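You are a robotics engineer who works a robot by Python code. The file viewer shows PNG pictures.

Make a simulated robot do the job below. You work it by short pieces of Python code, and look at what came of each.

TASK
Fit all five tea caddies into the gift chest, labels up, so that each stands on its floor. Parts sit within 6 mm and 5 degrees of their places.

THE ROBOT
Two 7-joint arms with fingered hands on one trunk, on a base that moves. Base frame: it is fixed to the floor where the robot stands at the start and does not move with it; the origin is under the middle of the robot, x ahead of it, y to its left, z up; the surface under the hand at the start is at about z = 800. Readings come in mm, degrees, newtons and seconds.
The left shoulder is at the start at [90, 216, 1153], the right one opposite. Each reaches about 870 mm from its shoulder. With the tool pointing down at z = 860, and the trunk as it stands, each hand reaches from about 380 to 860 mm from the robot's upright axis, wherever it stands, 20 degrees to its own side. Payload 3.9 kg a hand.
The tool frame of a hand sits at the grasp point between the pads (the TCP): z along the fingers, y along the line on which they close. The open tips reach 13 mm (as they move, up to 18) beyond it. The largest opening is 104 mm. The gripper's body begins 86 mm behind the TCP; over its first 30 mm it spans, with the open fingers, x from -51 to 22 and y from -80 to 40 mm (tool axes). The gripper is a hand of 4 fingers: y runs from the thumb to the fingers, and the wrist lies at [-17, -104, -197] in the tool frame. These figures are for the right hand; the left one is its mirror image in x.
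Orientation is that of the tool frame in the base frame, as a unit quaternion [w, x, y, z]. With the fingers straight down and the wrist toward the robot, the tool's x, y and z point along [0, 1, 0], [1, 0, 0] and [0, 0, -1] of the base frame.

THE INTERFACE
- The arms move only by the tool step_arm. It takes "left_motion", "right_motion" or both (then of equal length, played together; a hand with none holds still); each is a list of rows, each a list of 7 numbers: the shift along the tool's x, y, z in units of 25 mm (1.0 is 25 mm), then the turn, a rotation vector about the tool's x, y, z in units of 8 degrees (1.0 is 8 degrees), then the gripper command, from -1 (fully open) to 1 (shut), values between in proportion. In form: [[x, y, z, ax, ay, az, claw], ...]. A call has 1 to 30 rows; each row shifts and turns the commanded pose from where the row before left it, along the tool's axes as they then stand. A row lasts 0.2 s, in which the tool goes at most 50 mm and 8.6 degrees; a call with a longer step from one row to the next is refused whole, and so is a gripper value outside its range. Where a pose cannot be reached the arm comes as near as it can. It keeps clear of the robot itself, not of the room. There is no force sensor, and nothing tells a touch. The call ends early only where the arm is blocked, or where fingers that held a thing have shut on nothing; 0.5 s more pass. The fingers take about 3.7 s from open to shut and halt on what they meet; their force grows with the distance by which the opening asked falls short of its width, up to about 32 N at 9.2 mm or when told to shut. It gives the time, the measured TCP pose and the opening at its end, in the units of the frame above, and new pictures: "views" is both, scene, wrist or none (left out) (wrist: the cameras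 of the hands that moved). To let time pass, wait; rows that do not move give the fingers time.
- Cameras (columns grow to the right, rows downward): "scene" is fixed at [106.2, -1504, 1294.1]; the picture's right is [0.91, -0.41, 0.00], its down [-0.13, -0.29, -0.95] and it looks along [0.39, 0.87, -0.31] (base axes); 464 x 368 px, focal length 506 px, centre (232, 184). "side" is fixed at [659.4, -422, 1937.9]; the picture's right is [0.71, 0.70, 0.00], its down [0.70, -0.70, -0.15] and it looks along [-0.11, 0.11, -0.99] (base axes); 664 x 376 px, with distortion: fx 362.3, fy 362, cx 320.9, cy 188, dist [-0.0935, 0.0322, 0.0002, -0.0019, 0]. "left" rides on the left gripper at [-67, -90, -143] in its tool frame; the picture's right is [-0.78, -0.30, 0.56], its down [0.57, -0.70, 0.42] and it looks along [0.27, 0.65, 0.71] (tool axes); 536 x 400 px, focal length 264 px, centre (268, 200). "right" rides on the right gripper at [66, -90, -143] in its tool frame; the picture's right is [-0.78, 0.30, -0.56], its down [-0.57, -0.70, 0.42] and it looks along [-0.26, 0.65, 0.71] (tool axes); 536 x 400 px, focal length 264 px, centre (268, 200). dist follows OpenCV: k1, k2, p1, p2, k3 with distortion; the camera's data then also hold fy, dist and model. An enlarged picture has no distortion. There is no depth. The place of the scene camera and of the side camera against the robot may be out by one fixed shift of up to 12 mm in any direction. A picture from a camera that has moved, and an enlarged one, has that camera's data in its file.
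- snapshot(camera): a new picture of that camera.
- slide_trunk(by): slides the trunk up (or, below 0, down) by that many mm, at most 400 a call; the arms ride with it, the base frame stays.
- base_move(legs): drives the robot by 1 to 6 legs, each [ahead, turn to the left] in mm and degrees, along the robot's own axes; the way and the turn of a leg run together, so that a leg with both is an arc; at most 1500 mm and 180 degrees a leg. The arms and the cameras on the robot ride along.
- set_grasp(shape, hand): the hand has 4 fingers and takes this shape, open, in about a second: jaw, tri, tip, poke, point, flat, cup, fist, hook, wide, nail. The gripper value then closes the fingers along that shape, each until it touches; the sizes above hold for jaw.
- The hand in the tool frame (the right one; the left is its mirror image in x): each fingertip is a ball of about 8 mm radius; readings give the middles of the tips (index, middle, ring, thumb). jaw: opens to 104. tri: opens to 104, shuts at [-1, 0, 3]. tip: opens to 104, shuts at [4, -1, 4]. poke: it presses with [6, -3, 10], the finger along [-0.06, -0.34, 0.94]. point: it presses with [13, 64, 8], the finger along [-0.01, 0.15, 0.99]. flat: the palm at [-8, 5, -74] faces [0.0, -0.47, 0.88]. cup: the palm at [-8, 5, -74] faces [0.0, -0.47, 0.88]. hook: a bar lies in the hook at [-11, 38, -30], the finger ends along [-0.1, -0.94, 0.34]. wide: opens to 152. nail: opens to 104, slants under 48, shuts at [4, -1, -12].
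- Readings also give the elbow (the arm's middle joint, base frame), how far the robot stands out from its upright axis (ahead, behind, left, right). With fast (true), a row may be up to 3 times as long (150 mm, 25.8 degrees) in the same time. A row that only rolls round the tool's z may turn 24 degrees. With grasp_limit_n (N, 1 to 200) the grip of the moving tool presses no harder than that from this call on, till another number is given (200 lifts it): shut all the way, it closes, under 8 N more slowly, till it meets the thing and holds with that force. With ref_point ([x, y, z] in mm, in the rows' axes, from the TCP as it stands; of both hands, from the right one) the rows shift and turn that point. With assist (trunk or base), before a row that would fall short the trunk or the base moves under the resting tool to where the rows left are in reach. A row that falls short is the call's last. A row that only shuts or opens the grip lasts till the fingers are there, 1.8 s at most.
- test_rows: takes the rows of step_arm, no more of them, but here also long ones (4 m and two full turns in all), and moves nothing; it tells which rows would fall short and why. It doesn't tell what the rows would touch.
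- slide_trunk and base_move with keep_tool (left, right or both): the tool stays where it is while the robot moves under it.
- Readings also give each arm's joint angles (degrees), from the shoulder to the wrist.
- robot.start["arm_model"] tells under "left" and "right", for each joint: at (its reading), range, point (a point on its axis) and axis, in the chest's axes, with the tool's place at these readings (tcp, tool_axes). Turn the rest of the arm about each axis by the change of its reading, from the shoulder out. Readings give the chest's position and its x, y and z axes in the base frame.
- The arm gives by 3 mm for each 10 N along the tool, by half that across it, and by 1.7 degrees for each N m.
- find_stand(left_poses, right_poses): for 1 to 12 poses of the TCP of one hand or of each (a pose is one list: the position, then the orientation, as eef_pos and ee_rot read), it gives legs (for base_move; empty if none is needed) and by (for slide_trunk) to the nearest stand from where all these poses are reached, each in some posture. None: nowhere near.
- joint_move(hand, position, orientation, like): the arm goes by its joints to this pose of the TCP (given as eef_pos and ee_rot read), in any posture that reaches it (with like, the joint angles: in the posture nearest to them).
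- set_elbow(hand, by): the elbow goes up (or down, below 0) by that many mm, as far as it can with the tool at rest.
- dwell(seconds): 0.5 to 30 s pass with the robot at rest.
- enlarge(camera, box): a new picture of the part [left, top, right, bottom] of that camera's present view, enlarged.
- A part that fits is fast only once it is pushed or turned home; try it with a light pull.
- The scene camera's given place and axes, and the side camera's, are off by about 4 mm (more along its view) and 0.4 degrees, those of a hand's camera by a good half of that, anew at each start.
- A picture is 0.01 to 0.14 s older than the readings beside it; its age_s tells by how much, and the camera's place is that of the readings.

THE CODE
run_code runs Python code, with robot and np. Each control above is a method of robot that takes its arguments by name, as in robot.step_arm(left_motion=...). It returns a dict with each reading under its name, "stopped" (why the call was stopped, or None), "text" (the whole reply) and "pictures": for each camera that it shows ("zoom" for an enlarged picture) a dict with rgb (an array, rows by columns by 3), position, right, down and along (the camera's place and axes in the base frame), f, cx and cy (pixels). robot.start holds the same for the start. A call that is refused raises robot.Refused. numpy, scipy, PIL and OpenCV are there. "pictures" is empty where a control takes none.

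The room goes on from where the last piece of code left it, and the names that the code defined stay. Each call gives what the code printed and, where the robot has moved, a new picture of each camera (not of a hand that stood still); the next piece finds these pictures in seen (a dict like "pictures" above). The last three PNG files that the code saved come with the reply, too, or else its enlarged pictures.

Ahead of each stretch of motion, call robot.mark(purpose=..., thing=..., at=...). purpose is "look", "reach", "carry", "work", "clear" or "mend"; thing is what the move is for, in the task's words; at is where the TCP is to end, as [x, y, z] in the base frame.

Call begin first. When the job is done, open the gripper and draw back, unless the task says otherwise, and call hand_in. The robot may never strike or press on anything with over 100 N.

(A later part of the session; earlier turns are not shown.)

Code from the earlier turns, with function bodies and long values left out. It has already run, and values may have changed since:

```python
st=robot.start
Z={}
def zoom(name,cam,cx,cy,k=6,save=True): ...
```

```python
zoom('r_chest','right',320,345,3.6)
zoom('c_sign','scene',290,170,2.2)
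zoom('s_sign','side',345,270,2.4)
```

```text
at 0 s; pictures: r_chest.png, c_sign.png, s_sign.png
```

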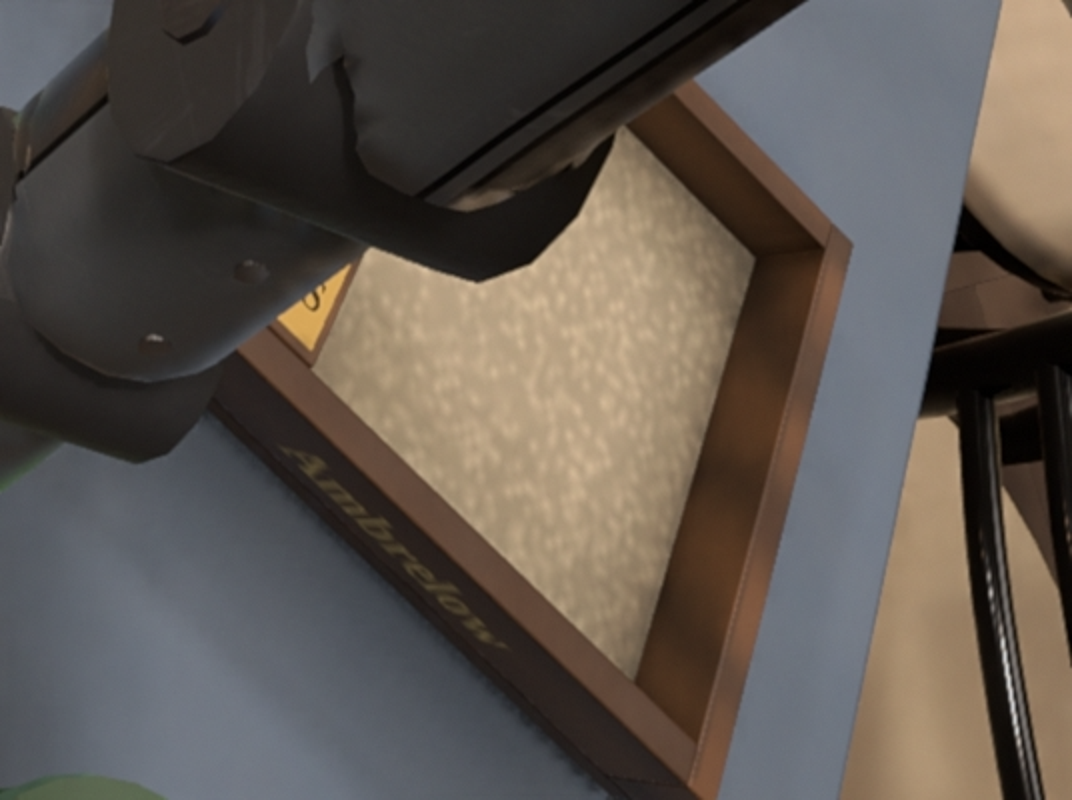

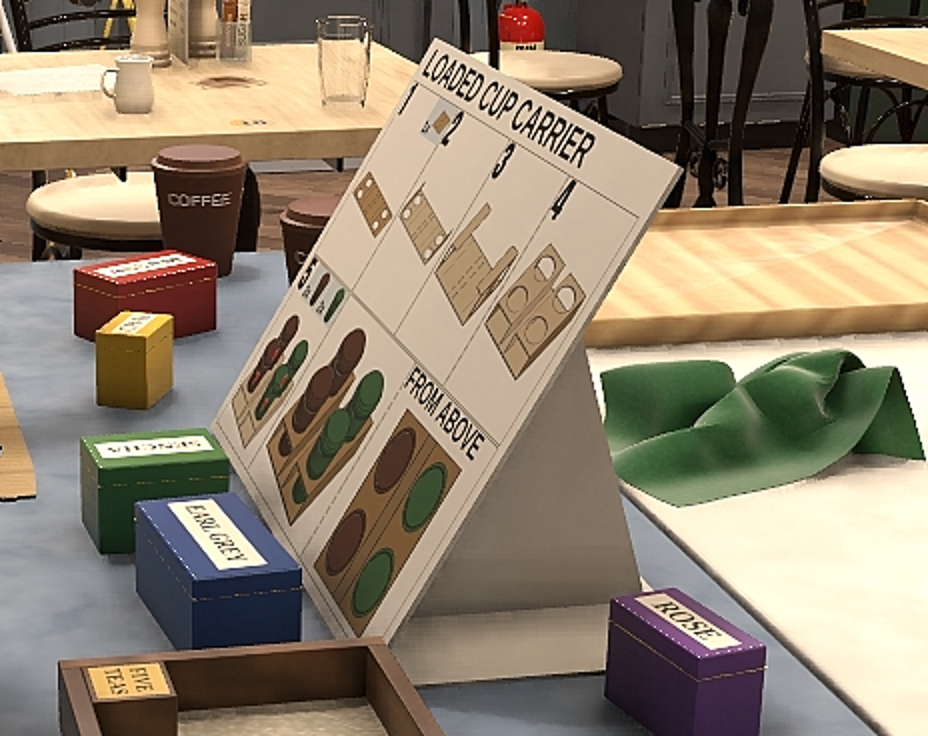

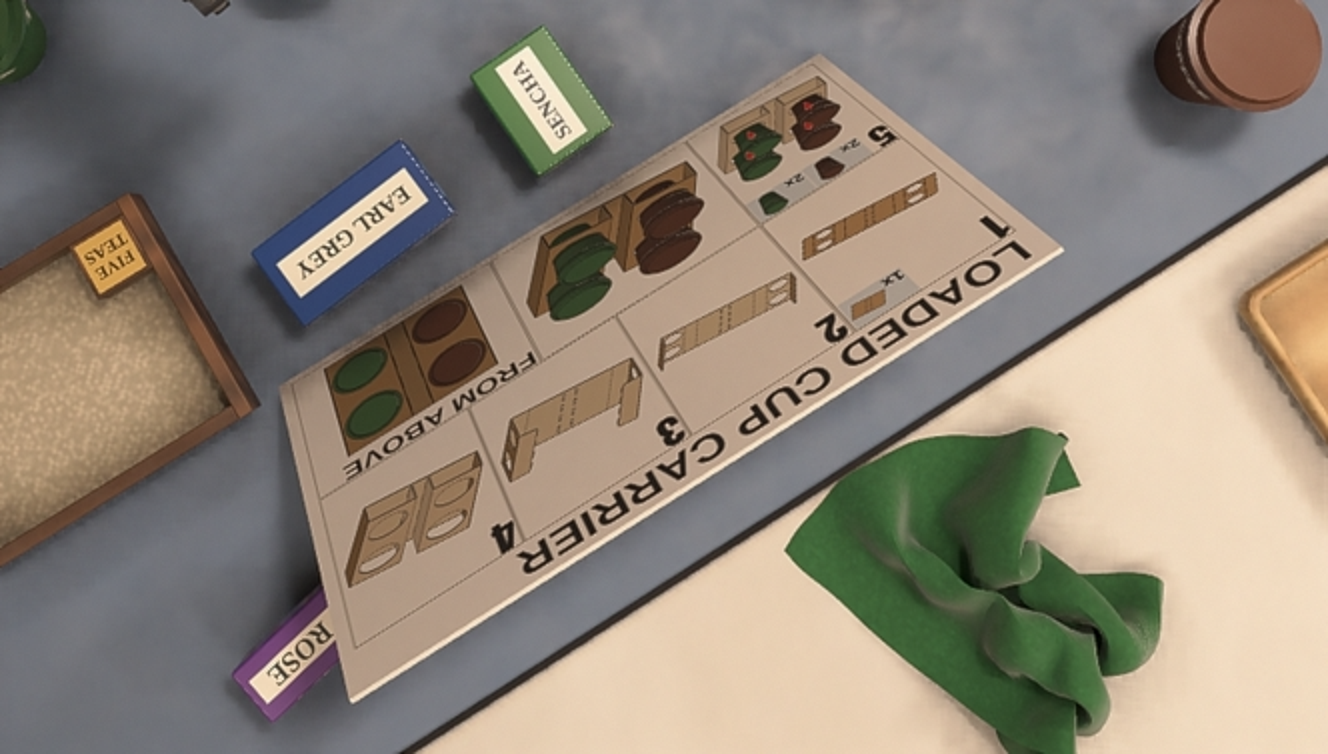

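```python
from scipy.optimize import least_squares
from scipy.spatial.transform import Rotation as Rot, Slerp
import cv2
def camkey(n): return {'s':'side','c':'scene','r':'right','l':'left'}[n[0]]
def proj(p,X,d=np.zeros(6)):
    R=np.array([p['right'],p['down'],p['along']])
    Xc=(np.atleast_2d(X)-p['position'])@R.T
    Xc=Rot.from_rotvec(np.radians(d[3:])).apply(Xc-d[:3])
    return np.stack([p['f']*Xc[:,0]/Xc[:,2]+p['cx'],p['f']*Xc[:,1]/Xc[:,2]+p['cy']],1)
def ray(p,uv,d=np.zeros(6)):
    R=np.array([p['right'],p['down'],p['along']])
    v=np.array([(uv[0]-p['cx'])/p['f'],(uv[1]-p['cy'])/p['f'],1])
    v=Rot.from_rotvec(np.radians(d[3:])).inv().apply(v)
    return p['position']+d[:3]@R, (v@R)/np.linalg.norm(v)
SG={'TL':(-1,1),'TR':(1,1),'BR':(1,-1),'BL':(-1,-1)}
obs=[]
def lab(o,im,**k):
    for c,uv in k.items(): obs.append((o,im,('lab',)+SG[c],np.array(uv)/2))
lab('blue','s_blue',TL=(838,313),TR=(509,564),BR=(446,477),BL=(776,228))
lab('blue','c_bg',TL=(492,248),TR=(644,425),BR=(512,439),BL=(371,260))
lab('blue','r_bg',TL=(620,379),TR=(868,594),BR=(835,661),BL=(574,441))
lab('green','s_green',TL=(688,521),TR=(535,300),BR=(622,240),BL=(775,460))
lab('green','c_bg',TL=(497,114),TR=(198,138),BR=(175,98),BL=(468,76))
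lab('green','r_bg',TL=(451,145),TR=(308,281),BR=(233,212),BL=(384,83))
lab('yellow','s_yr',TL=(269,455),TR=(459,444),BR=(465,510),BL=(275,521))
lab('yellow','c_yr',TL=(375,364),TR=(438,314),BR=(499,317),BL=(441,369))
lab('yellow','r_yr',TL=(677,545),TR=(630,388),BR=(712,401),BL=(762,557))
lab('yellow','l_yr',TL=(889,374),TR=(669,340),BR=(685,267),BL=(903,296))
lab('red','s_yr',TL=(837,153),TR=(1123,306),BR=(1079,392),BL=(793,236))
lab('red','c_yr',TL=(324,198),TR=(551,153),BR=(606,171),BL=(376,217))
lab('red','l_yr',BL=(284,475),BR=(133,272))
lab('red','r_yr',BL=(294,46))
lab('purple','s_purple',TR=(521,557),BR=(473,502))
lab('purple','c_purple',TL=(471,207),TR=(684,343),BR=(598,360),BL=(390,220))
def pt(o,im,kind,**k):
    for c,uv in k.items(): obs.append((o,im,(kind,)+SG[c],np.array(uv)/2))
# gold band corners and bottoms
pt('blue','s_blue','band',TL=(911,345),BL=(772,156))
pt('blue','c_bg','band',BL=(283,305),BR=(442,522),TR=(741,489))
pt('blue','c_bg','bot',BL=(287,500))
pt('blue','r_bg','band',BL=(503,473)); pt('blue','r_bg','bot',BL=(444,523),BR=(738,764))
pt('green','s_green','band',BL=(842,447),TL=(648,582))
pt('green','c_bg','band',TR=(187,213),TL=(543,185),BR=(135,128)); pt('green','c_bg','bot',TR=(190,402),BR=(139,308))
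pt('green','r_bg','band',BR=(159,203),TR=(326,353)); pt('green','r_bg','bot',BR=(120,272),TR=(276,408))
pt('yellow','s_yr','band',BL=(253,570),BR=(477,557),TL=(239,425)); pt('yellow','s_yr','bot',BL=(223,598))
pt('yellow','c_yr','band',TL=(331,406),BL=(470,420),BR=(544,360)); pt('yellow','c_yr','bot',TL=(335,566),BL=(471,579),BR=(543,517))
pt('yellow','r_yr','band',TL=(626,588),BL=(809,612),TR=(572,403)); pt('yellow','r_yr','bot',TL=(617,713),BL=(786,730))
pt('yellow','l_yr','band',TR=(657,394),TL=(916,440),BL=(947,269)); pt('yellow','l_yr','bot',TL=(968,490))
pt('red','s_yr','band',BL=(726,286),BR=(1061,468)); pt('red','s_yr','bot',BL=(680,322),BR=(1000,496))
pt('red','c_yr','band',TL=(270,232),BL=(393,272),BR=(664,215)); pt('red','c_yr','bot',TL=(274,374),BR=(661,359))
pt('red','r_yr','band',BL=(359,150)); pt('red','r_yr','bot',BL=(367,297),TL=(89,153),BR=(546,134))
pt('red','l_yr','band',BL=(367,461)); pt('red','l_yr','bot',BL=(444,501),TL=(300,654))
pt('purple','c_purple','band',BL=(318,274),BR=(562,442),TR=(751,408)); pt('purple','c_purple','bot',BL=(309,489),BR=(547,667),TR=(728,630))
# chest: TL=(-x,+y) TR=(+x,+y) BR=(+x,-y) BL=(-x,-y)
pt('chest','s_chest','ot',BL=(321,327),TL=(806,36),TR=(1026,419),BR=(534,720))
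pt('chest','s_chest','it',BL=(357,335),TL=(795,72),TR=(987,410),BR=(545,683))
pt('chest','s_chest','fl',BL=(387,330))
pt('chest','s_chest','bt',BR=(755,221),BL=(701,129),TR=(847,166))
pt('chest','c_chest','ot',TL=(59,143),TR=(650,98),BR=(878,455),BL=(170,519))
pt('chest','c_chest','it',TR=(624,115),BR=(824,437),BL=(205,493),TL=(103,154))
pt('chest','c_chest','fl',TR=(621,209)); pt('chest','c_chest','bt',BR=(276,208)); pt('chest','c_chest','bb',BR=(276,303))
pt('chest','c_chest','ob',BL=(172,662),BR=(871,592))
pt('chest','r_chest','ot',BR=(853,244)); pt('chest','r_chest','it',BR=(824,248),BL=(696,743)); pt('chest','r_chest','fl',BR=(755,258)); pt('chest','r_chest','bt',BL=(312,367))
names=['blue','green','yellow','red','purple']
def onz(im,uv,z,d=None):
    if d is None: d=P[camkey(im)]
    o,v=ray(Z[im],np.array(uv)/2,d); return o+v*(z-o[2])/v[2]
P={k:np.zeros(6) for k in ['side','scene','right','left']}
for n,(im,a,b) in {'blue':('s_blue',(776,228),(446,477)),'green':('s_green',(775,460),(622,240)),'yellow':('s_yr',(275,521),(465,510)),'red':('s_yr',(793,236),(1079,392)),'purple':('c_purple',(390,220),(598,360))}.items():
    A=onz(im,a,860);B=onz(im,b,860)
    P[n]=np.array([*(A+B)[:2]/2,np.degrees(np.arctan2(*(B-A)[1::-1])),90,50,60,70,25])
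P['chest']=np.array([600,-800,10,140,180,10,40,8,36,36,40.]) # x,y,yaw,ix,iy,wall,top,floor,bx,by,btop
P['g']=np.array([800.,12])
def R2(a):
    a=np.radians(a);return np.array([[np.cos(a),-np.sin(a)],[np.sin(a),np.cos(a)]])
def model(P,o,k):
    q=P[o];z0=P['g'][0];kind,sx,sy=k
    if o!='chest':
        if kind=='lab': l=(sx*q[6]/2,sy*q[7]/2);z=z0+q[5]
        elif kind=='band': l=(sx*(q[3]/2+.3),sy*(q[4]/2+.3));z=z0+q[5]-P['g'][1]
        elif kind=='top': l=(sx*q[3]/2,sy*q[4]/2);z=z0+q[5]
        else: l=(sx*q[3]/2,sy*q[4]/2);z=z0
    else:
        if kind in('ot','ob'): l=(sx*(q[3]/2+q[5]),sy*(q[4]/2+q[5]));z=z0+(q[6] if kind=='ot' else 0)
        elif kind in('it','fl'): l=(sx*q[3]/2,sy*q[4]/2);z=z0+(q[6] if kind=='it' else q[7])
        else: l=(-q[3]/2+(q[8] if sx>0 else 0),q[4]/2-(q[9] if sy<0 else 0));z=z0+(q[10] if kind=='bt' else q[7])
    return np.array([*(q[:2]+R2(q[2])@np.array(l)),z])
def pack(P,keys): return np.concatenate([P[k] for k in keys])
def unpack(x,P,keys):
    Q=dict(P);i=0
    for k in keys: n=len(P[k]);Q[k]=x[i:i+n];i+=n
    return Q
keys=list(P)
def res(x):
    Q=unpack(x,P,keys);r=[]
    for o,im,k,uv in obs:
        s={'lab':.5,'bot':1.2}.get(k[0],.8)
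        r+=list((proj(Z[im],model(Q,o,k),Q[camkey(im)])[0]-uv)/s)
    for c in['side','scene']: r+=list(Q[c][:3]/7)+list(Q[c][3:]/.3)
    for c in['left','right']: r+=list(Q[c][:3]/1.7)+list(Q[c][3:]/.18)
    return np.array(r)
s=least_squares(res,pack(P,keys),loss='soft_l1');P=unpack(s.x,P,keys)
np.set_printoptions(precision=2,suppress=True,linewidth=160)
sd=unpack(np.sqrt(np.diag(np.linalg.inv(s.jac.T@s.jac))),P,keys)
for k in P: print(k,P[k],'\n    ',sd[k])
print(np.sqrt(np.mean(s.fun**2)))
for i,(o,im,k,uv) in enumerate(obs):
    if np.hypot(*s.fun[2*i:2*i+2])>1.8: print(o,im,k,s.fun[2*i:2*i+2])
def tri(*a):
    A=np.zeros((3,3));b=np.zeros(3);rs=[]
    for im,uv in a:
        o,v=ray(Z[im],np.array(uv)/2,P[camkey(im)]);M=np.eye(3)-np.outer(v,v);A+=M;b+=M@o;rs.append((o,M))
    X=np.linalg.solve(A,b);return X,[round(float(np.linalg.norm(M@(X-o))),1) for o,M in rs]
print('sign top near',tri(('s_sign',(351,697)),('c_sign',(678,166))))
print('sign top far',tri(('s_sign',(1061,248)),('c_sign',(434,38))))
print('sign bot far',tri(('s_sign',(818,54)),('c_sign',(211,427))))
print('sign bot near',onz('s_sign',(279,386),P['g'][0]+3))
print('sign base back near',onz('c_sign',(690,672),P['g'][0]),onz('c_sign',(606,676),P['g'][0]),onz('c_sign',(412,688),P['g'][0]),'strut',onz('c_sign',(643,601),P['g'][0]+3),onz('c_sign',(410,615),P['g'][0]+3))
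```

```text
side [-1.6   0.19  4.42  0.06 -0.04  0.19] 
     [3.   3.54 3.66 0.17 0.15 0.14]
scene [ 8.07 15.63 -0.22  0.15 -0.21  0.04] 
     [3.73 2.62 5.69 0.04 0.14 0.08]
right [-1.7   0.29  0.26 -0.08  0.23 -0.39] 
     [1.93 1.45 1.44 0.12 0.13 0.11]
left [-0.67 -1.35 -1.34 -0.1   0.06  0.01] 
     [1.58 1.91 1.76 0.17 0.15 0.13]
blue [ 569.63 -504.03  -97.87  118.83   58.34   54.37  100.89   26.25] 
     [1.86 1.9  0.17 0.73 0.43 0.37 0.52 0.21]
green [ 594.55 -359.89  169.77   78.33   58.38   54.47   66.77   26.42] 
     [1.88 1.72 0.19 0.49 0.49 0.36 0.36 0.23]
yellow [ 687.64 -104.18   48.37   58.19   38.12   54.49   49.71   17.5 ] 
     [2.24 2.12 0.18 0.42 0.29 0.37 0.3  0.17]
red [758.61  46.15  15.34  98.04  58.29  54.66  83.49  25.97] 
     [2.61 2.7  0.18 0.61 0.43 0.39 0.47 0.28]
purple [ 729.66 -704.75  -92.1    78.38   38.17   54.5    66.52   17.64] 
     [2.47 2.57 0.26 0.65 0.42 0.4  0.52 0.22]
chest [ 501.9  -706.64  -13.67  141.48  181.13    9.69   37.79   10.46   39.71   39.51   37.82] 
     [1.92 2.5  0.15 0.73 0.95 0.18 0.42 0.48 0.39 0.47 0.6 ]
g [796.88  11.42] 
     [2.88 0.12]
0.7591263063010327
blue c_bg ('lab', -1, 1) [2.28 0.11]
yellow c_yr ('lab', 1, -1) [0.65 2.83]
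yellow c_yr ('lab', -1, -1) [-2.9  -0.14]
red c_yr ('lab', -1, -1) [ 2.69 -0.56]
chest c_chest ('ob', -1, -1) [-0.17  5.29]
chest c_chest ('ob', 1, -1) [-0.38  5.98]
sign top near (array([ 748.8 , -645.91, 1062.25]), [0.3, 0.3])
sign top far (array([ 848.2 , -237.64, 1062.18]), [0.5, 0.5])
sign bot far (array([ 702.55, -202.84,  801.34]), [0.3, 0.3])
sign bot near [ 602.96 -611.42  799.88]
sign base back near [ 770.01 -657.97  796.88] [ 727.43 -644.36  796.88] [ 628.84 -616.26  796.88] strut [ 798.16 -575.04  799.88] [ 670.34 -539.57  799.88]
at 0 s; pictures: none, as the robot has not moved
```

```python
pcs={'blue':(6,3),'red':(5,3),'green':(4,3),'purple':(4,2),'yellow':(3,2)}
def solve(g,left,acc):
    e=np.argwhere(g==0)
    if len(e)==0: yield acc;return
    i,j=e[0]
    for n in left:
        for w,h in {pcs[n],pcs[n][::-1]}:
            if i+w<=7 and j+h<=9 and not g[i:i+w,j:j+h].any():
                g2=g.copy();g2[i:i+w,j:j+h]=1
                yield from solve(g2,[m for m in left if m!=n],acc+[(n,int(i),int(j),w,h)])
g=np.zeros((7,9),int);g[0:2,7:9]=1
for s_ in solve(g,list(pcs),[]): print(s_)
zoom('c_hand','scene',150,52,3.2)
zoom('s_hand','side',225,165,3.2)
zoom('c_cups','scene',140,222,3.2)
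```

```text
[('green', 0, 0, 4, 3), ('purple', 0, 3, 2, 4), ('yellow', 2, 3, 2, 3), ('red', 2, 6, 5, 3), ('blue', 4, 0, 3, 6)]
at 0 s; pictures: c_hand.png, s_hand.png, c_cups.png
```

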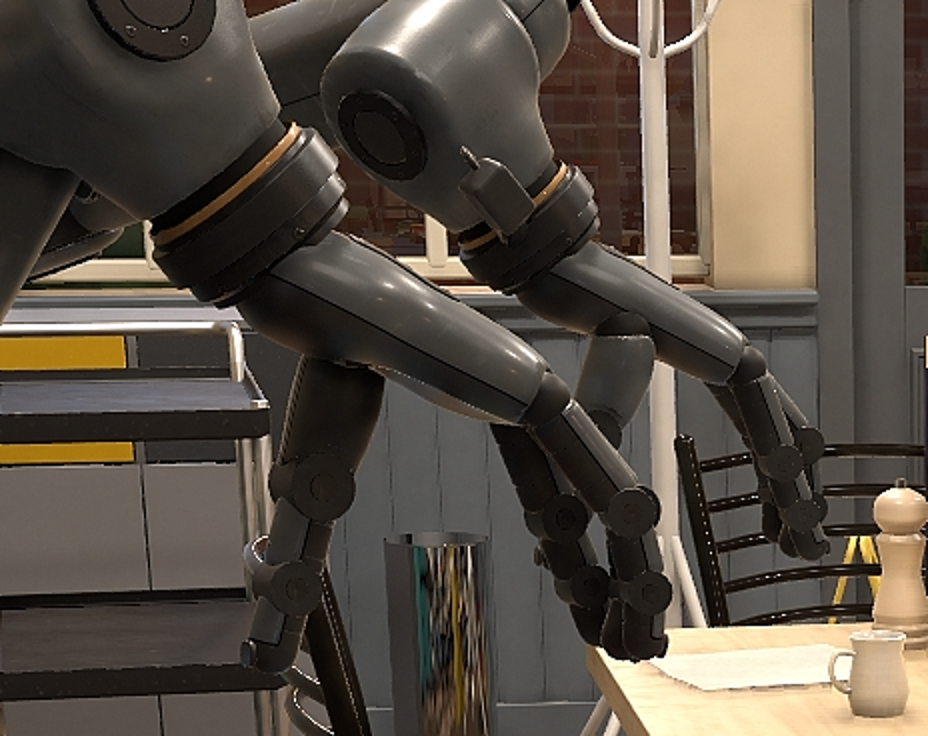

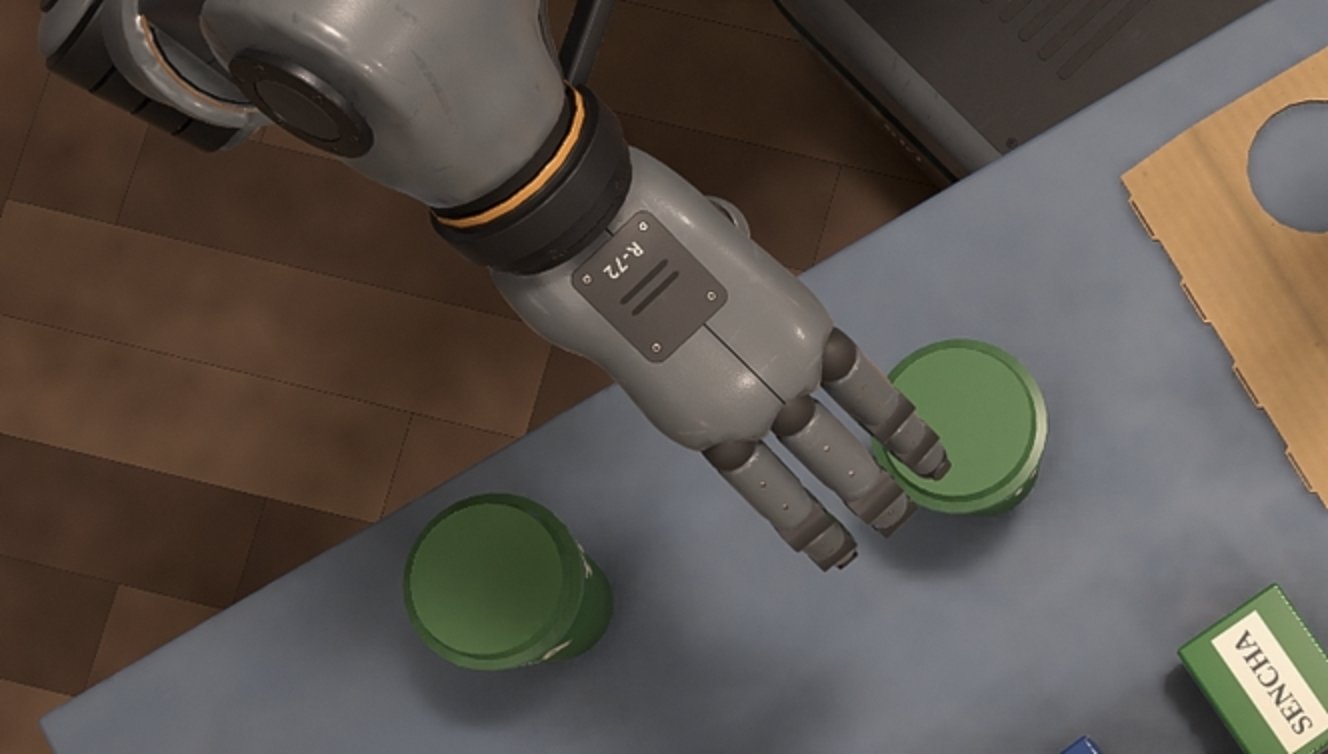

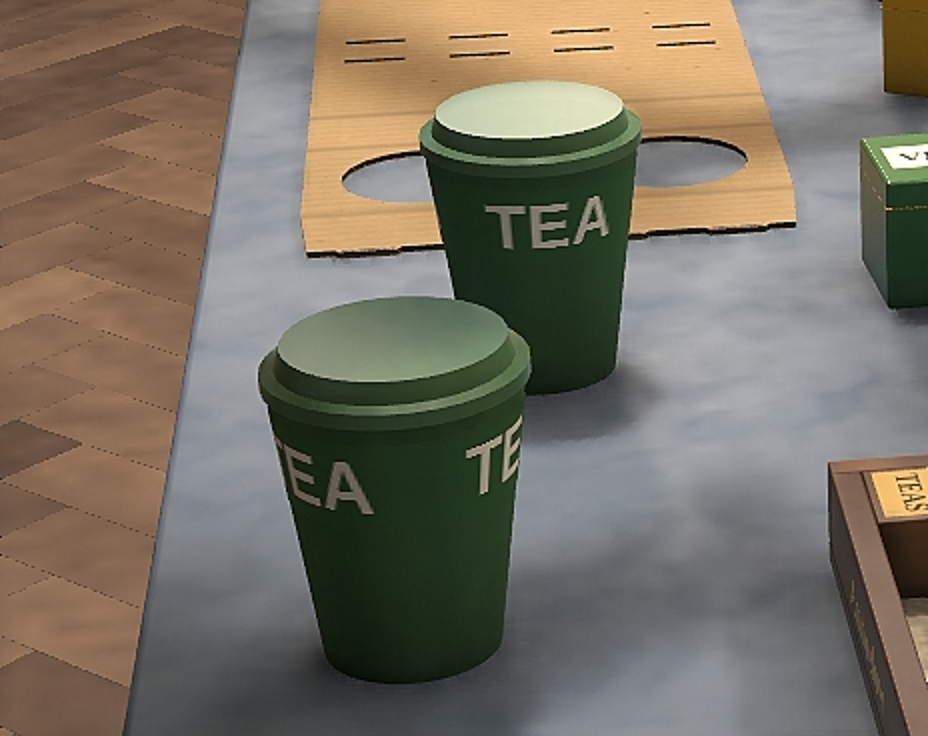

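```python
print('cup1',tri(('s_hand',(956,424)),('c_cups',(528,110))))
print('cup2',tri(('s_hand',(489,579)),('c_cups',(392,339))))
print('cupb',onz('s_sign',(1262,44),908))
def Rtool(psi,tilt=None):
    a=np.radians(psi);y=np.array([np.cos(a),np.sin(a),0]);z=np.array([0,0,-1.]);return np.stack([np.cross(y,z),y,z],1)
def q_of(R): q=Rot.from_matrix(R).as_quat();return [q[3],q[0],q[1],q[2]]
def R_of(q): return Rot.from_quat([q[1],q[2],q[3],q[0]]).as_matrix()
AM=st['arm_model']
def fk(h,q):
    m=AM[h];R=np.eye(3);t=np.zeros(3);pts=[]
    for i in range(7):
        p=np.array(m['point'][i]);a=np.array(m['axis'][i]);a/=np.linalg.norm(a)
        pts.append(R@p+t)
        Ri=Rot.from_rotvec(a*np.radians(q[i]-m['at'][i])).as_matrix()
        t=t+R@(p-Ri@p);R=R@Ri
    return R@np.array(m['tcp'])+t,R@np.array(m['tool_axes']).T,np.array(pts)
def ik(h,p,R,q0,chest=np.array([0.7,-0.3,1128.3]),head=0):
    Rc=Rot.from_euler('z',head,degrees=True).as_matrix()
    lo,hi=np.array(AM[h]['range']).T
    def f(q):
        a,b,_=fk(h,q);return np.r_[Rc@a+chest-p,300*Rot.from_matrix(Rc@b@R.T).as_rotvec(),.01*(q-q0)]
    s=least_squares(f,np.clip(q0,lo+2.1,hi-2.1),bounds=(lo+2,hi-2));return s.x,np.linalg.norm(s.fun[:6]),fk(h,s.x)[2]@Rc.T+chest
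cell={'green':(0,0,4,3),'purple':(0,3,2,4),'yellow':(2,3,2,3),'red':(2,6,5,3),'blue':(4,0,3,6)}
def slot(n):
    i,j,w,h=cell[n];l=np.array([(i+w/2-3.5)*20,(j+h/2-4.5)*20]);return P['chest'][:2]+R2(P['chest'][2])@l
cy=P['chest'][2]
plan={'purple':(-2.1,cy),'yellow':(48.4,cy-90),'green':(-10.2,cy),'blue':(-97.9,cy-90),'red':(15.3,cy)}
q0=np.array(st['right_joint angles']);allp=[]
for n,(a,b) in plan.items():
    for p,psi in((np.r_[P[n][:2],838],a),(np.r_[slot(n),850],b)):
        q,e,pts=ik('right',p,Rtool(psi),q0)
        pose=list(p)+q_of(Rtool(psi));allp.append(pose)
        r=robot.find_stand(right_poses=[[float(v) for v in pose]])
        print(n,p,round(psi,1),'q',q.round(),'err',round(e,1),'elbow',pts[3].round(),'wrist',pts[5].round(),r.get('legs'),r.get('by'))
print(robot.find_stand(right_poses=[[float(v) for v in p] for p in allp])['text'])
```

```text
cup1 (array([ 406.66, -381.69,  900.81]), [0.7, 0.7])
cup2 (array([ 306.56, -585.24,  900.3 ]), [0.5, 0.5])
cupb [886.35 -26.66 908.  ]
purple [ 729.66 -704.75  838.  ] -2.1 q [ 59.  57. -45.  21.  91. -44. -32.] err 80.2 elbow [ 301. -413. 1093.] wrist [ 558. -648. 1036.] [[0.0, -33.7], [270.4, 0.0], [0.0, 33.7]] 0.0
purple [ 455.68 -685.11  850.  ] -13.7 q [ -7.  58.  28.  85.  60. -68.  -8.] err 0.0 elbow [  68. -475.  984.] wrist [ 350. -677. 1047.] [[0.0, -90.0], [75.0, 0.0], [0.0, 90.0]] 0.0
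yellow [ 687.64 -104.18  838.  ] 48.4 q [ 43.  22. -22.  79.  49. -74. -18.] err 0.0 elbow [ 303. -292.  955.] wrist [ 631. -193. 1035.] [[75.0, 0.0]] 0.0
yellow [ 492.18 -704.28  850.  ] -103.7 q [ 21.  59.  -5.  68.  21. -95.  90.] err 0.0 elbow [ 182. -463. 1003.] wrist [ 501. -599. 1047.] [[0.0, -45.0], [106.1, 0.0], [0.0, 45.0]] 0.0
green [ 594.55 -359.89  838.  ] -10.2 q [ 13.  45. -10. 108.  28. -76.  34.] err 0.0 elbow [ 160. -418.  931.] wrist [ 489. -358. 1035.] [] 0.0
green [ 458.58 -757.86  850.  ] -13.7 q [  6.  64.  24.  61.  66. -66. -23.] err 0.0 elbow [ 121. -486. 1015.] wrist [ 353. -750. 1047.] [[0.0, -45.0], [106.1, 0.0], [0.0, 45.0]] 0.0
blue [ 569.63 -504.03  838.  ] -97.9 q [  28.   45.  -15.   82.   12. -111.  102.] err 0.0 elbow [ 227. -407.  960.] wrist [ 567. -398. 1035.] [[75.0, 0.0]] 0.0
blue [ 533.68 -745.24  850.  ] -103.7 q [ 42.  57. -20.  37.  22. -82.  84.] err 0.0 elbow [ 257. -437. 1043.] wrist [ 542. -640. 1047.] [[0.0, -63.4], [167.7, 0.0], [0.0, 63.4]] 0.0
red [758.61  46.15 838.  ] 15.3 q [ 66.   0. -36.  40.  24. -59.  27.] err 0.0 elbow [ 347. -149. 1026.] wrist [ 662.    2. 1035.] [[150.0, 0.0]] 0.0
red [ 535.51 -653.07  850.  ] -13.7 q [  7.  58.  15.  79.  55. -66.  -2.] err 0.0 elbow [ 129. -472.  989.] wrist [ 430. -645. 1047.] [[0.0, -90.0], [75.0, 0.0], [0.0, 90.0]] 0.0
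legs: [[0.0, -18.4], [237.2, 0.0], [0.0, 18.4]]
by: 0.0
at 0 s; pictures: scene, side
```

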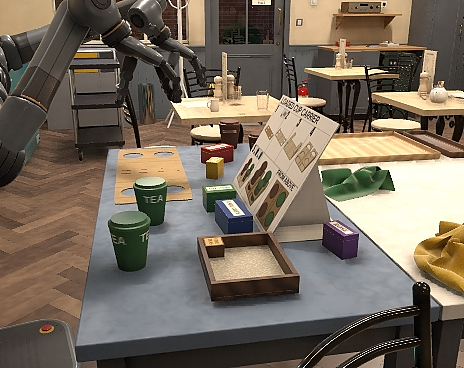

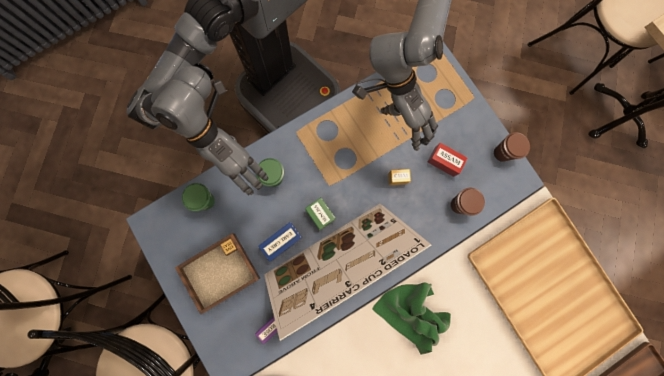

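```python
zoom('s_base','side',260,100,2)
zoom('c_base','scene',120,275,2)
zoom('s_all','side',332,188,1)
```

```text
at 0 s; pictures: s_base.png, c_base.png, s_all.png
```

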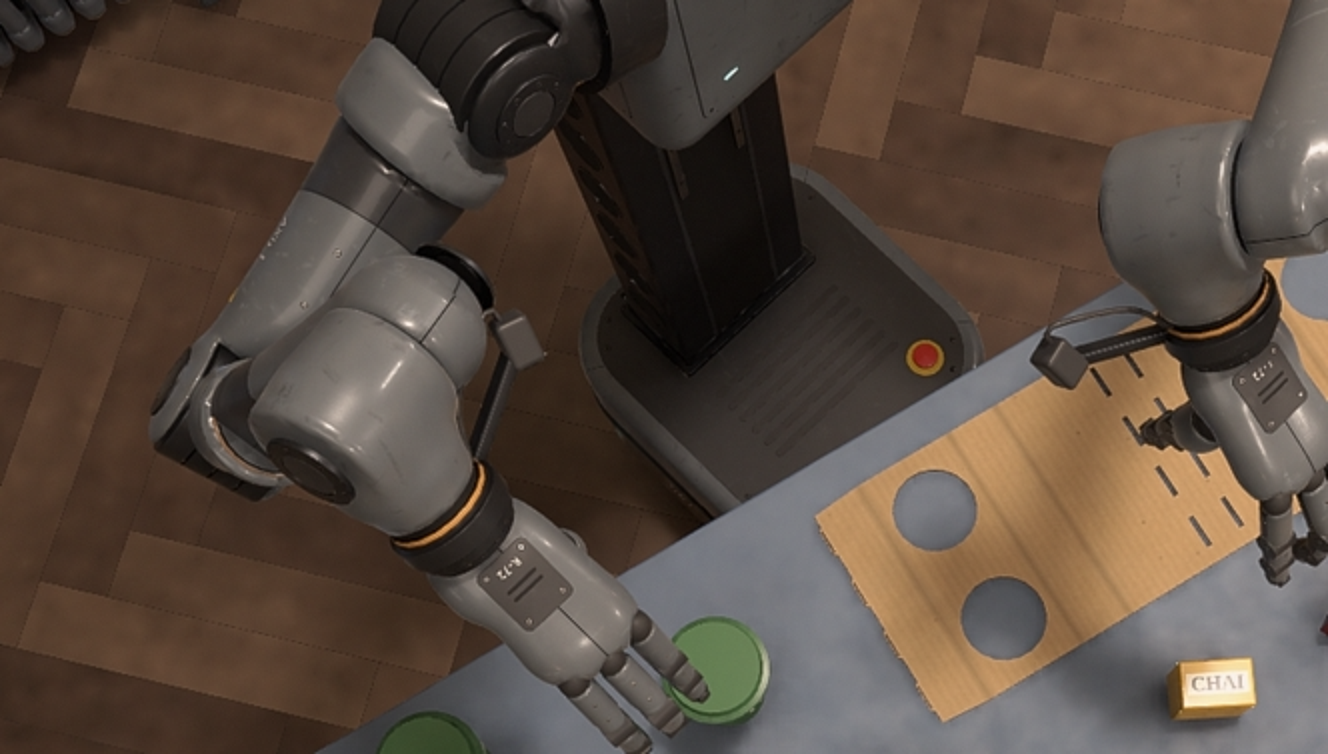

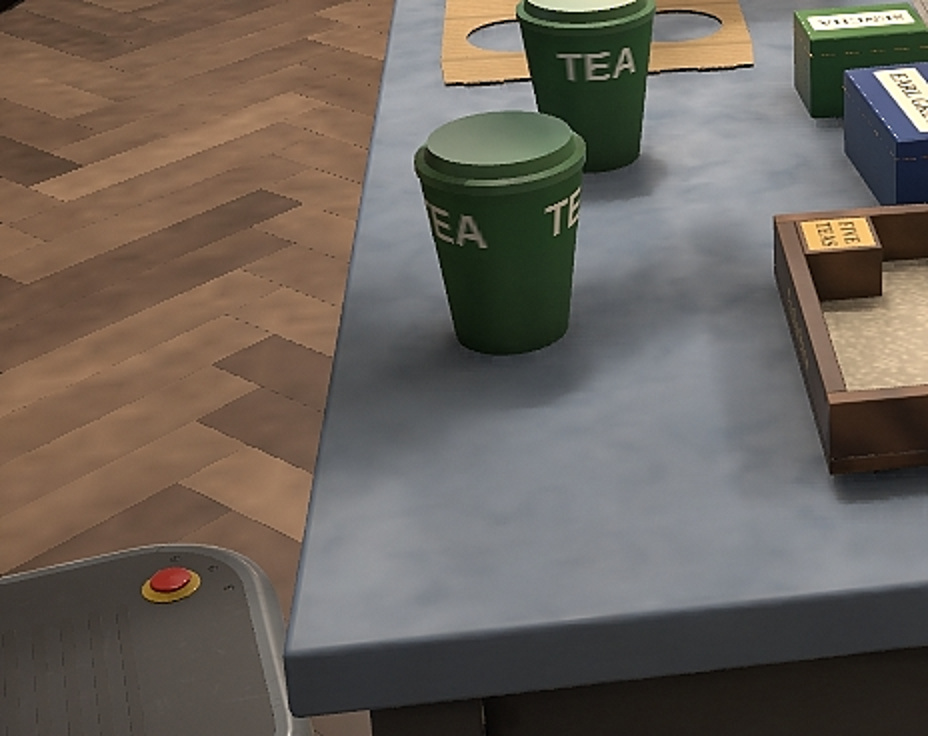

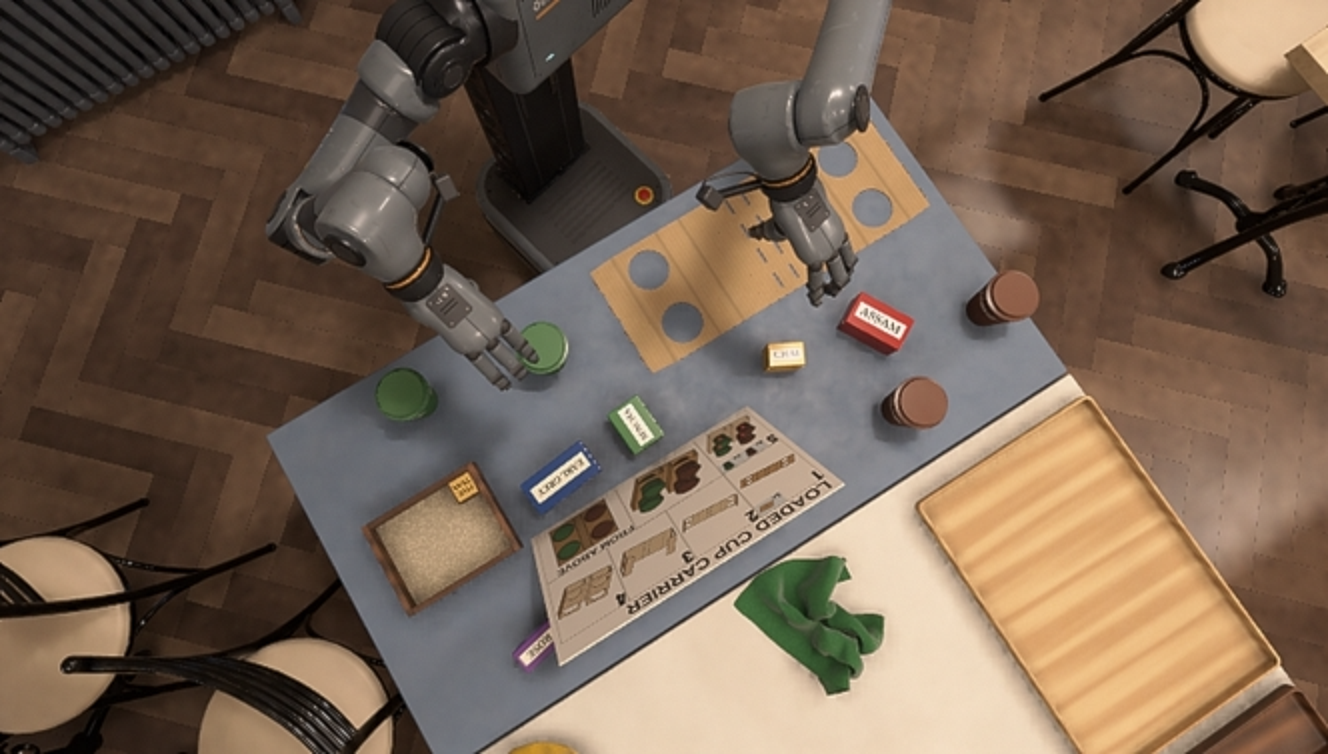

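```python
print('table',onz('s_all',(267,438),797),onz('s_base',(1130,283),797),onz('s_all',(1068,373),797),onz('s_all',(873,100),797))
for z in (200,280):
  print('base',[onz('s_base',uv,z).round() for uv in[(580,350),(610,420),(720,520),(985,345),(810,168),(690,378),(815,258)]])
print('cups',onz('s_all',(921,401),900),onz('s_all',(1012,295),900))
for (bx,by,hd) in [(71,-161,0),(100,-170,0),(110,-190,0),(126,-151,-13.7),(120,-180,-13.7),(100,-200,-5),(140,-140,-30),(120,-120,-45)]:
    print('---',bx,by,hd)
    for n,(a,b) in plan.items():
        for p,psi in((np.r_[P[n][:2],838],a),(np.r_[slot(n),850],b)):
            q,e,pts=ik('right',p,Rtool(psi),q0,chest=np.array([bx,by,1128.]),head=hd)
            print(n,round(psi,1),'q',q.round(),'err',round(e,1),'elbow',pts[3].round(),'d',np.linalg.norm(pts[5]-pts[1]).round())
```

```text
, 200.])]
base [array([-158., -193.,  280.]), array([ -64., -230.,  280.]), array([ 127., -222.,  280.]), array([199., 174., 280.]), array([-130.,  186.,  280.]), array([ -33., -120.,  280.]), array([-37., 104., 280.])]
cups [884.03 -25.84 900.  ] [874.31 203.09 900.  ]
--- 71 -161 0
purple -2.1 q [ 31.  49.  -1.  66.  50. -65.  -7.] err 0.0 elbow [ 302. -587.  988.] d 588.0
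purple -13.7 q [-29.  41.  32. 127.  46. -73.  11.] err 0.0 elbow [  30. -579.  941.] d 376.0
yellow 48.4 q [ 42.  12. -36.  88.  35. -74.   3.] err 0.0 elbow [ 365. -398.  933.] d 522.0
yellow -103.7 q [  -4.   65.   -3.  113.   32. -113.  117.] err 0.0 elbow [ 156. -647. 1005.] d 428.0
green -10.2 q [ 12.  39. -29. 126.  12. -90.  54.] err 0.0 elbow [ 228. -550.  905.] d 357.0
green -13.7 q [-24.  45.  36. 114.  54. -73.   1.] err 0.0 elbow [  52. -596.  948.] d 436.0
blue -97.9 q [  22.   -9.    9.   98.  -53. -113.   76.] err 0.0 elbow [ 272. -334.  871.] d 430.0
blue -103.7 q [   7.   55.   -1.   97.   19. -112.  102.] err 0.0 elbow [ 202. -618.  967.] d 481.0
red 15.3 q [ 80. -16. -59.  23.  38. -54.  47.] err 0.1 elbow [ 388. -213. 1069.] d 639.0
red -13.7 q [-17.  50.  18. 121.  42. -72.  22.] err 0.0 elbow [  94. -609.  950.] d 403.0
--- 100 -170 0
purple -2.1 q [ 22.  50.   1.  77.  50. -67.  -3.] err 0.0 elbow [ 296. -607.  974.] d 561.0
purple -13.7 q [-33.  36.  34. 132.  46. -74.   9.] err 0.0 elbow [  35. -568.  936.] d 354.0
yellow 48.4 q [ 39.  13. -39.  94.  33. -76.   7.] err 0.0 elbow [ 383. -414.  923.] d 500.0
yellow -103.7 q [ -12.   67.    1.  120.   34. -113.  120.] err 0.0 elbow [ 157. -660. 1014.] d 402.0
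green -10.2 q [  9.  40. -30. 131.  10. -91.  56.] err 0.0 elbow [ 241. -565.  904.] d 331.0
green -13.7 q [-28.  40.  40. 119.  54. -74.  -0.] err 0.0 elbow [  59. -588.  941.] d 415.0
blue -97.9 q [  17.  -13.    7.  104.  -56. -113.   74.] err 0.0 elbow [ 278. -328.  865.] d 403.0
blue -103.7 q [  10.   28.   17.   99.  -15. -113.   78.] err 0.0 elbow [ 253. -535.  887.] d 451.0
red 15.3 q [ 69. -15. -46.  38.  17. -63.  48.] err 0.0 elbow [ 413. -242. 1028.] d 623.0
red -13.7 q [-22.  47.  21. 126.  41. -73.  22.] err 0.0 elbow [  96. -608.  947.] d 377.0
--- 110 -190 0
purple -2.1 q [ 19.  50.   2.  83.  48. -68.   1.] err 0.0 elbow [ 291. -629.  966.] d 542.0
purple -13.7 q [-35.  34.  33. 137.  44. -74.  11.] err 0.0 elbow [  32. -578.  936.] d 333.0
yellow 48.4 q [ 40.  11. -41.  94.  31. -76.   9.] err 0.0 elbow [ 393. -424.  922.] d 499.0
yellow -103.7 q [ -14.   71.    1.  124.   38. -113.  126.] err 0.0 elbow [ 161. -686. 1031.] d 384.0
green -10.2 q [ 10.  39. -34. 132.   7. -94.  59.] err 0.0 elbow [ 255. -578.  900.] d 324.0
green -13.7 q [-30.  38.  40. 124.  52. -75.   1.] err 0.0 elbow [  56. -597.  937.] d 393.0
blue -97.9 q [  15.  -16.    5.  106.  -59. -113.   74.] err 0.0 elbow [ 277. -331.  865.] d 394.0
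blue -103.7 q [  -3.   63.   -1.  111.   29. -113.  113.] err 0.0 elbow [ 197. -670.  993.] d 436.0
red 15.3 q [ 72. -18. -48.  34.  19. -62.  50.] err 0.0 elbow [ 417. -246. 1038.] d 628.0
red -13.7 q [-24.  46.  20. 130.  39. -74.  24.] err 0.0 elbow [  95. -623.  945.] d 358.0
--- 126 -151 -13.7
purple -2.1 q [ 39.  39. -10.  67.  46. -67.  -8.] err 0.0 elbow [ 305. -582.  980.] d 584.0
purple -13.7 q [-20.  48.  19. 128.  48. -72.  12.] err 0.0 elbow [  26. -583.  949.] d 375.0
yellow 48.4 q [ 44.   2. -45.  88.  34. -74.   3.] err 0.0 elbow [ 364. -397.  932.] d 522.0
yellow -103.7 q [  13.   65.  -21.  115.   33. -113.  117.] err 0.0 elbow [ 156. -649. 1007.] d 423.0
green -10.2 q [ 18.  31. -40. 126.   9. -91.  50.] err 0.0 elbow [ 224. -534.  892.] d 355.0
green -13.7 q [-15.  51.  22. 115.  55. -71.   2.] err 0.0 elbow [  49. -599.  955.] d 434.0
blue -97.9 q [  59.   61.  -73.  118.   58. -113.  152.] err 0.0 elbow [ 307. -630. 1086.] d 421.0
blue -103.7 q [  20.   36.   -4.   94.   -1. -113.   88.] err 0.0 elbow [ 227. -568.  918.] d 476.0
red 15.3 q [ 96. -21. -99.  35.  75. -46.  60.] err 2.5 elbow [ 412. -239. 1107.] d 638.0
red -13.7 q [ -5.  51.   4. 121.  41. -73.  21.] err 0.0 elbow [  96. -606.  946.] d 399.0
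--- 120 -180 -13.7
purple -2.1 q [ 38.  38. -11.  71.  44. -68.  -3.] err 0.0 elbow [ 298. -605.  972.] d 574.0
purple -13.7 q [-21.  49.  15. 132.  44. -72.  17.] err 0.0 elbow [  19. -611.  949.] d 356.0
yellow 48.4 q [ 47.  -2. -46.  82.  33. -73.   4.] err 0.0 elbow [ 367. -404.  941.] d 539.0
yellow -103.7 q [  18.   70.  -30.  118.   39. -113.  126.] err 0.0 elbow [ 161. -687. 1032.] d 412.0
green -10.2 q [ 21.  28. -44. 124.   6. -93.  53.] err 0.0 elbow [ 236. -549.  889.] d 364.0
green -13.7 q [-16.  50.  20. 119.  52. -71.   7.] err 0.0 elbow [  38. -624.  953.] d 414.0
blue -97.9 q [  64.   57.  -77.  117.   62. -113.  157.] err 0.0 elbow [ 324. -646. 1094.] d 427.0
blue -103.7 q [  22.   57.  -24.  103.   27. -113.  111.] err 0.0 elbow [ 198. -663.  988.] d 466.0
red 15.3 q [  97.  -21. -100.   37.   73.  -45.   64.] err 23.5 elbow [ 406. -267. 1110.] d 637.0
red -13.7 q [ -4.  50.  -0. 124.  38. -74.  26.] err 0.0 elbow [  95. -633.  942.] d 385.0
--- 100 -200 -5
purple -2.1 q [ 28.  45.  -5.  78.  45. -68.   1.] err 0.0 elbow [ 292. -628.  966.] d 556.0
purple -13.7 q [-29.  42.  24. 135.  42. -73.  17.] err 0.0 elbow [  21. -614.  943.] d 338.0
yellow 48.4 q [ 45.   4. -43.  85.  32. -73.   6.] err 0.0 elbow [ 378. -416.  937.] d 531.0
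yellow -103.7 q [   4.   74.  -17.  122.   42. -113.  130.] err 0.0 elbow [ 166. -706. 1043.] d 397.0
green -10.2 q [ 17.  32. -39. 126.   6. -94.  57.] err 0.0 elbow [ 251. -570.  893.] d 353.0
green -13.7 q [-25.  44.  30. 124.  50. -73.   7.] err 0.0 elbow [  40. -627.  945.] d 395.0
blue -97.9 q [  60.   65.  -74.  121.   64. -113.  160.] err 0.0 elbow [ 339. -659. 1101.] d 413.0
blue -103.7 q [  18.   18.   14.   97.  -26. -113.   74.] err 0.0 elbow [ 263. -526.  877.] d 448.0
red 15.3 q [  95.  -21. -104.   26.   82.  -45.   59.] err 14.9 elbow [ 397. -246. 1101.] d 643.0
red -13.7 q [-15.  50.   9. 128.  37. -74.  29.] err 0.0 elbow [  94. -649.  948.] d 368.0
--- 140 -140 -30
purple -2.1 q [ 62.  20. -20.  39.  47. -60. -18.] err 0.0 elbow [ 321. -541. 1035.] d 630.0
purple -13.7 q [  5.  48.  -5. 119.  46. -74.  11.] err 0.0 elbow [  31. -580.  938.] d 411.0
yellow 48.4 q [ 51. -14. -51.  73.  38. -71.  -5.] err 0.0 elbow [ 335. -366.  959.] d 566.0
yellow -103.7 q [  36.   48.  -40.  102.   26. -113.  110.] err 0.0 elbow [ 156. -618.  986.] d 468.0
green -10.2 q [ 28.  18. -49. 115.   9. -88.  44.] err 0.0 elbow [ 204. -497.  890.] d 403.0
green -13.7 q [ 11.  48.  -1. 106.  52. -73.   1.] err 0.0 elbow [  54. -593.  947.] d 468.0
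blue -97.9 q [  67.   39.  -77.  105.   53. -113.  144.] err 0.0 elbow [ 279. -597. 1067.] d 473.0
blue -103.7 q [  39.   32.  -27.   82.    7. -109.   94.] err 0.0 elbow [ 213. -574.  954.] d 523.0
red 15.3 q [101. -21. -97.  53.  66. -41.  69.] err 55.4 elbow [ 390. -298. 1128.] d 616.0
red -13.7 q [ 19.  40. -16. 111.  38. -77.  16.] err 0.0 elbow [ 107. -579.  927.] d 441.0
--- 120 -120 -45
purple -2.1 q [ 82.   8. -68.  21.  91. -41. -19.] err 60.3 elbow [ 272. -490. 1096.] d 644.0
purple -13.7 q [ 30.  32. -21. 100.  41. -76.   4.] err 0.0 elbow [  48. -542.  930.] d 484.0
yellow 48.4 q [ 96. -21. -85.  47. 101. -41. -11.] err 1.0 elbow [ 319. -341. 1115.] d 626.0
yellow -103.7 q [  49.   16.  -38.   72.    5. -106.   93.] err 0.0 elbow [ 171. -522.  966.] d 551.0
green -10.2 q [ 39.   3. -54.  97.  13. -82.  36.] err 0.0 elbow [ 175. -446.  911.] d 478.0
green -13.7 q [ 37.  31. -17.  85.  46. -74.  -7.] err 0.0 elbow [  74. -558.  953.] d 538.0
blue -97.9 q [  63.    8.  -65.   76.   28. -113.  120.] err 0.0 elbow [ 232. -494. 1004.] d 554.0
blue -103.7 q [ 61.  12. -39.  49.   9. -95.  92.] err 0.0 elbow [ 219. -515. 1011.] d 605.0
red 15.3 q [108. -21. -96.  64.  62. -33.  72.] err 121.4 elbow [ 322. -328. 1151.] d 596.0
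red -13.7 q [ 40.  22. -27.  89.  35. -74.   8.] err 0.0 elbow [ 116. -532.  940.] d 519.0
at 0 s; pictures: none, as the robot has not moved
```

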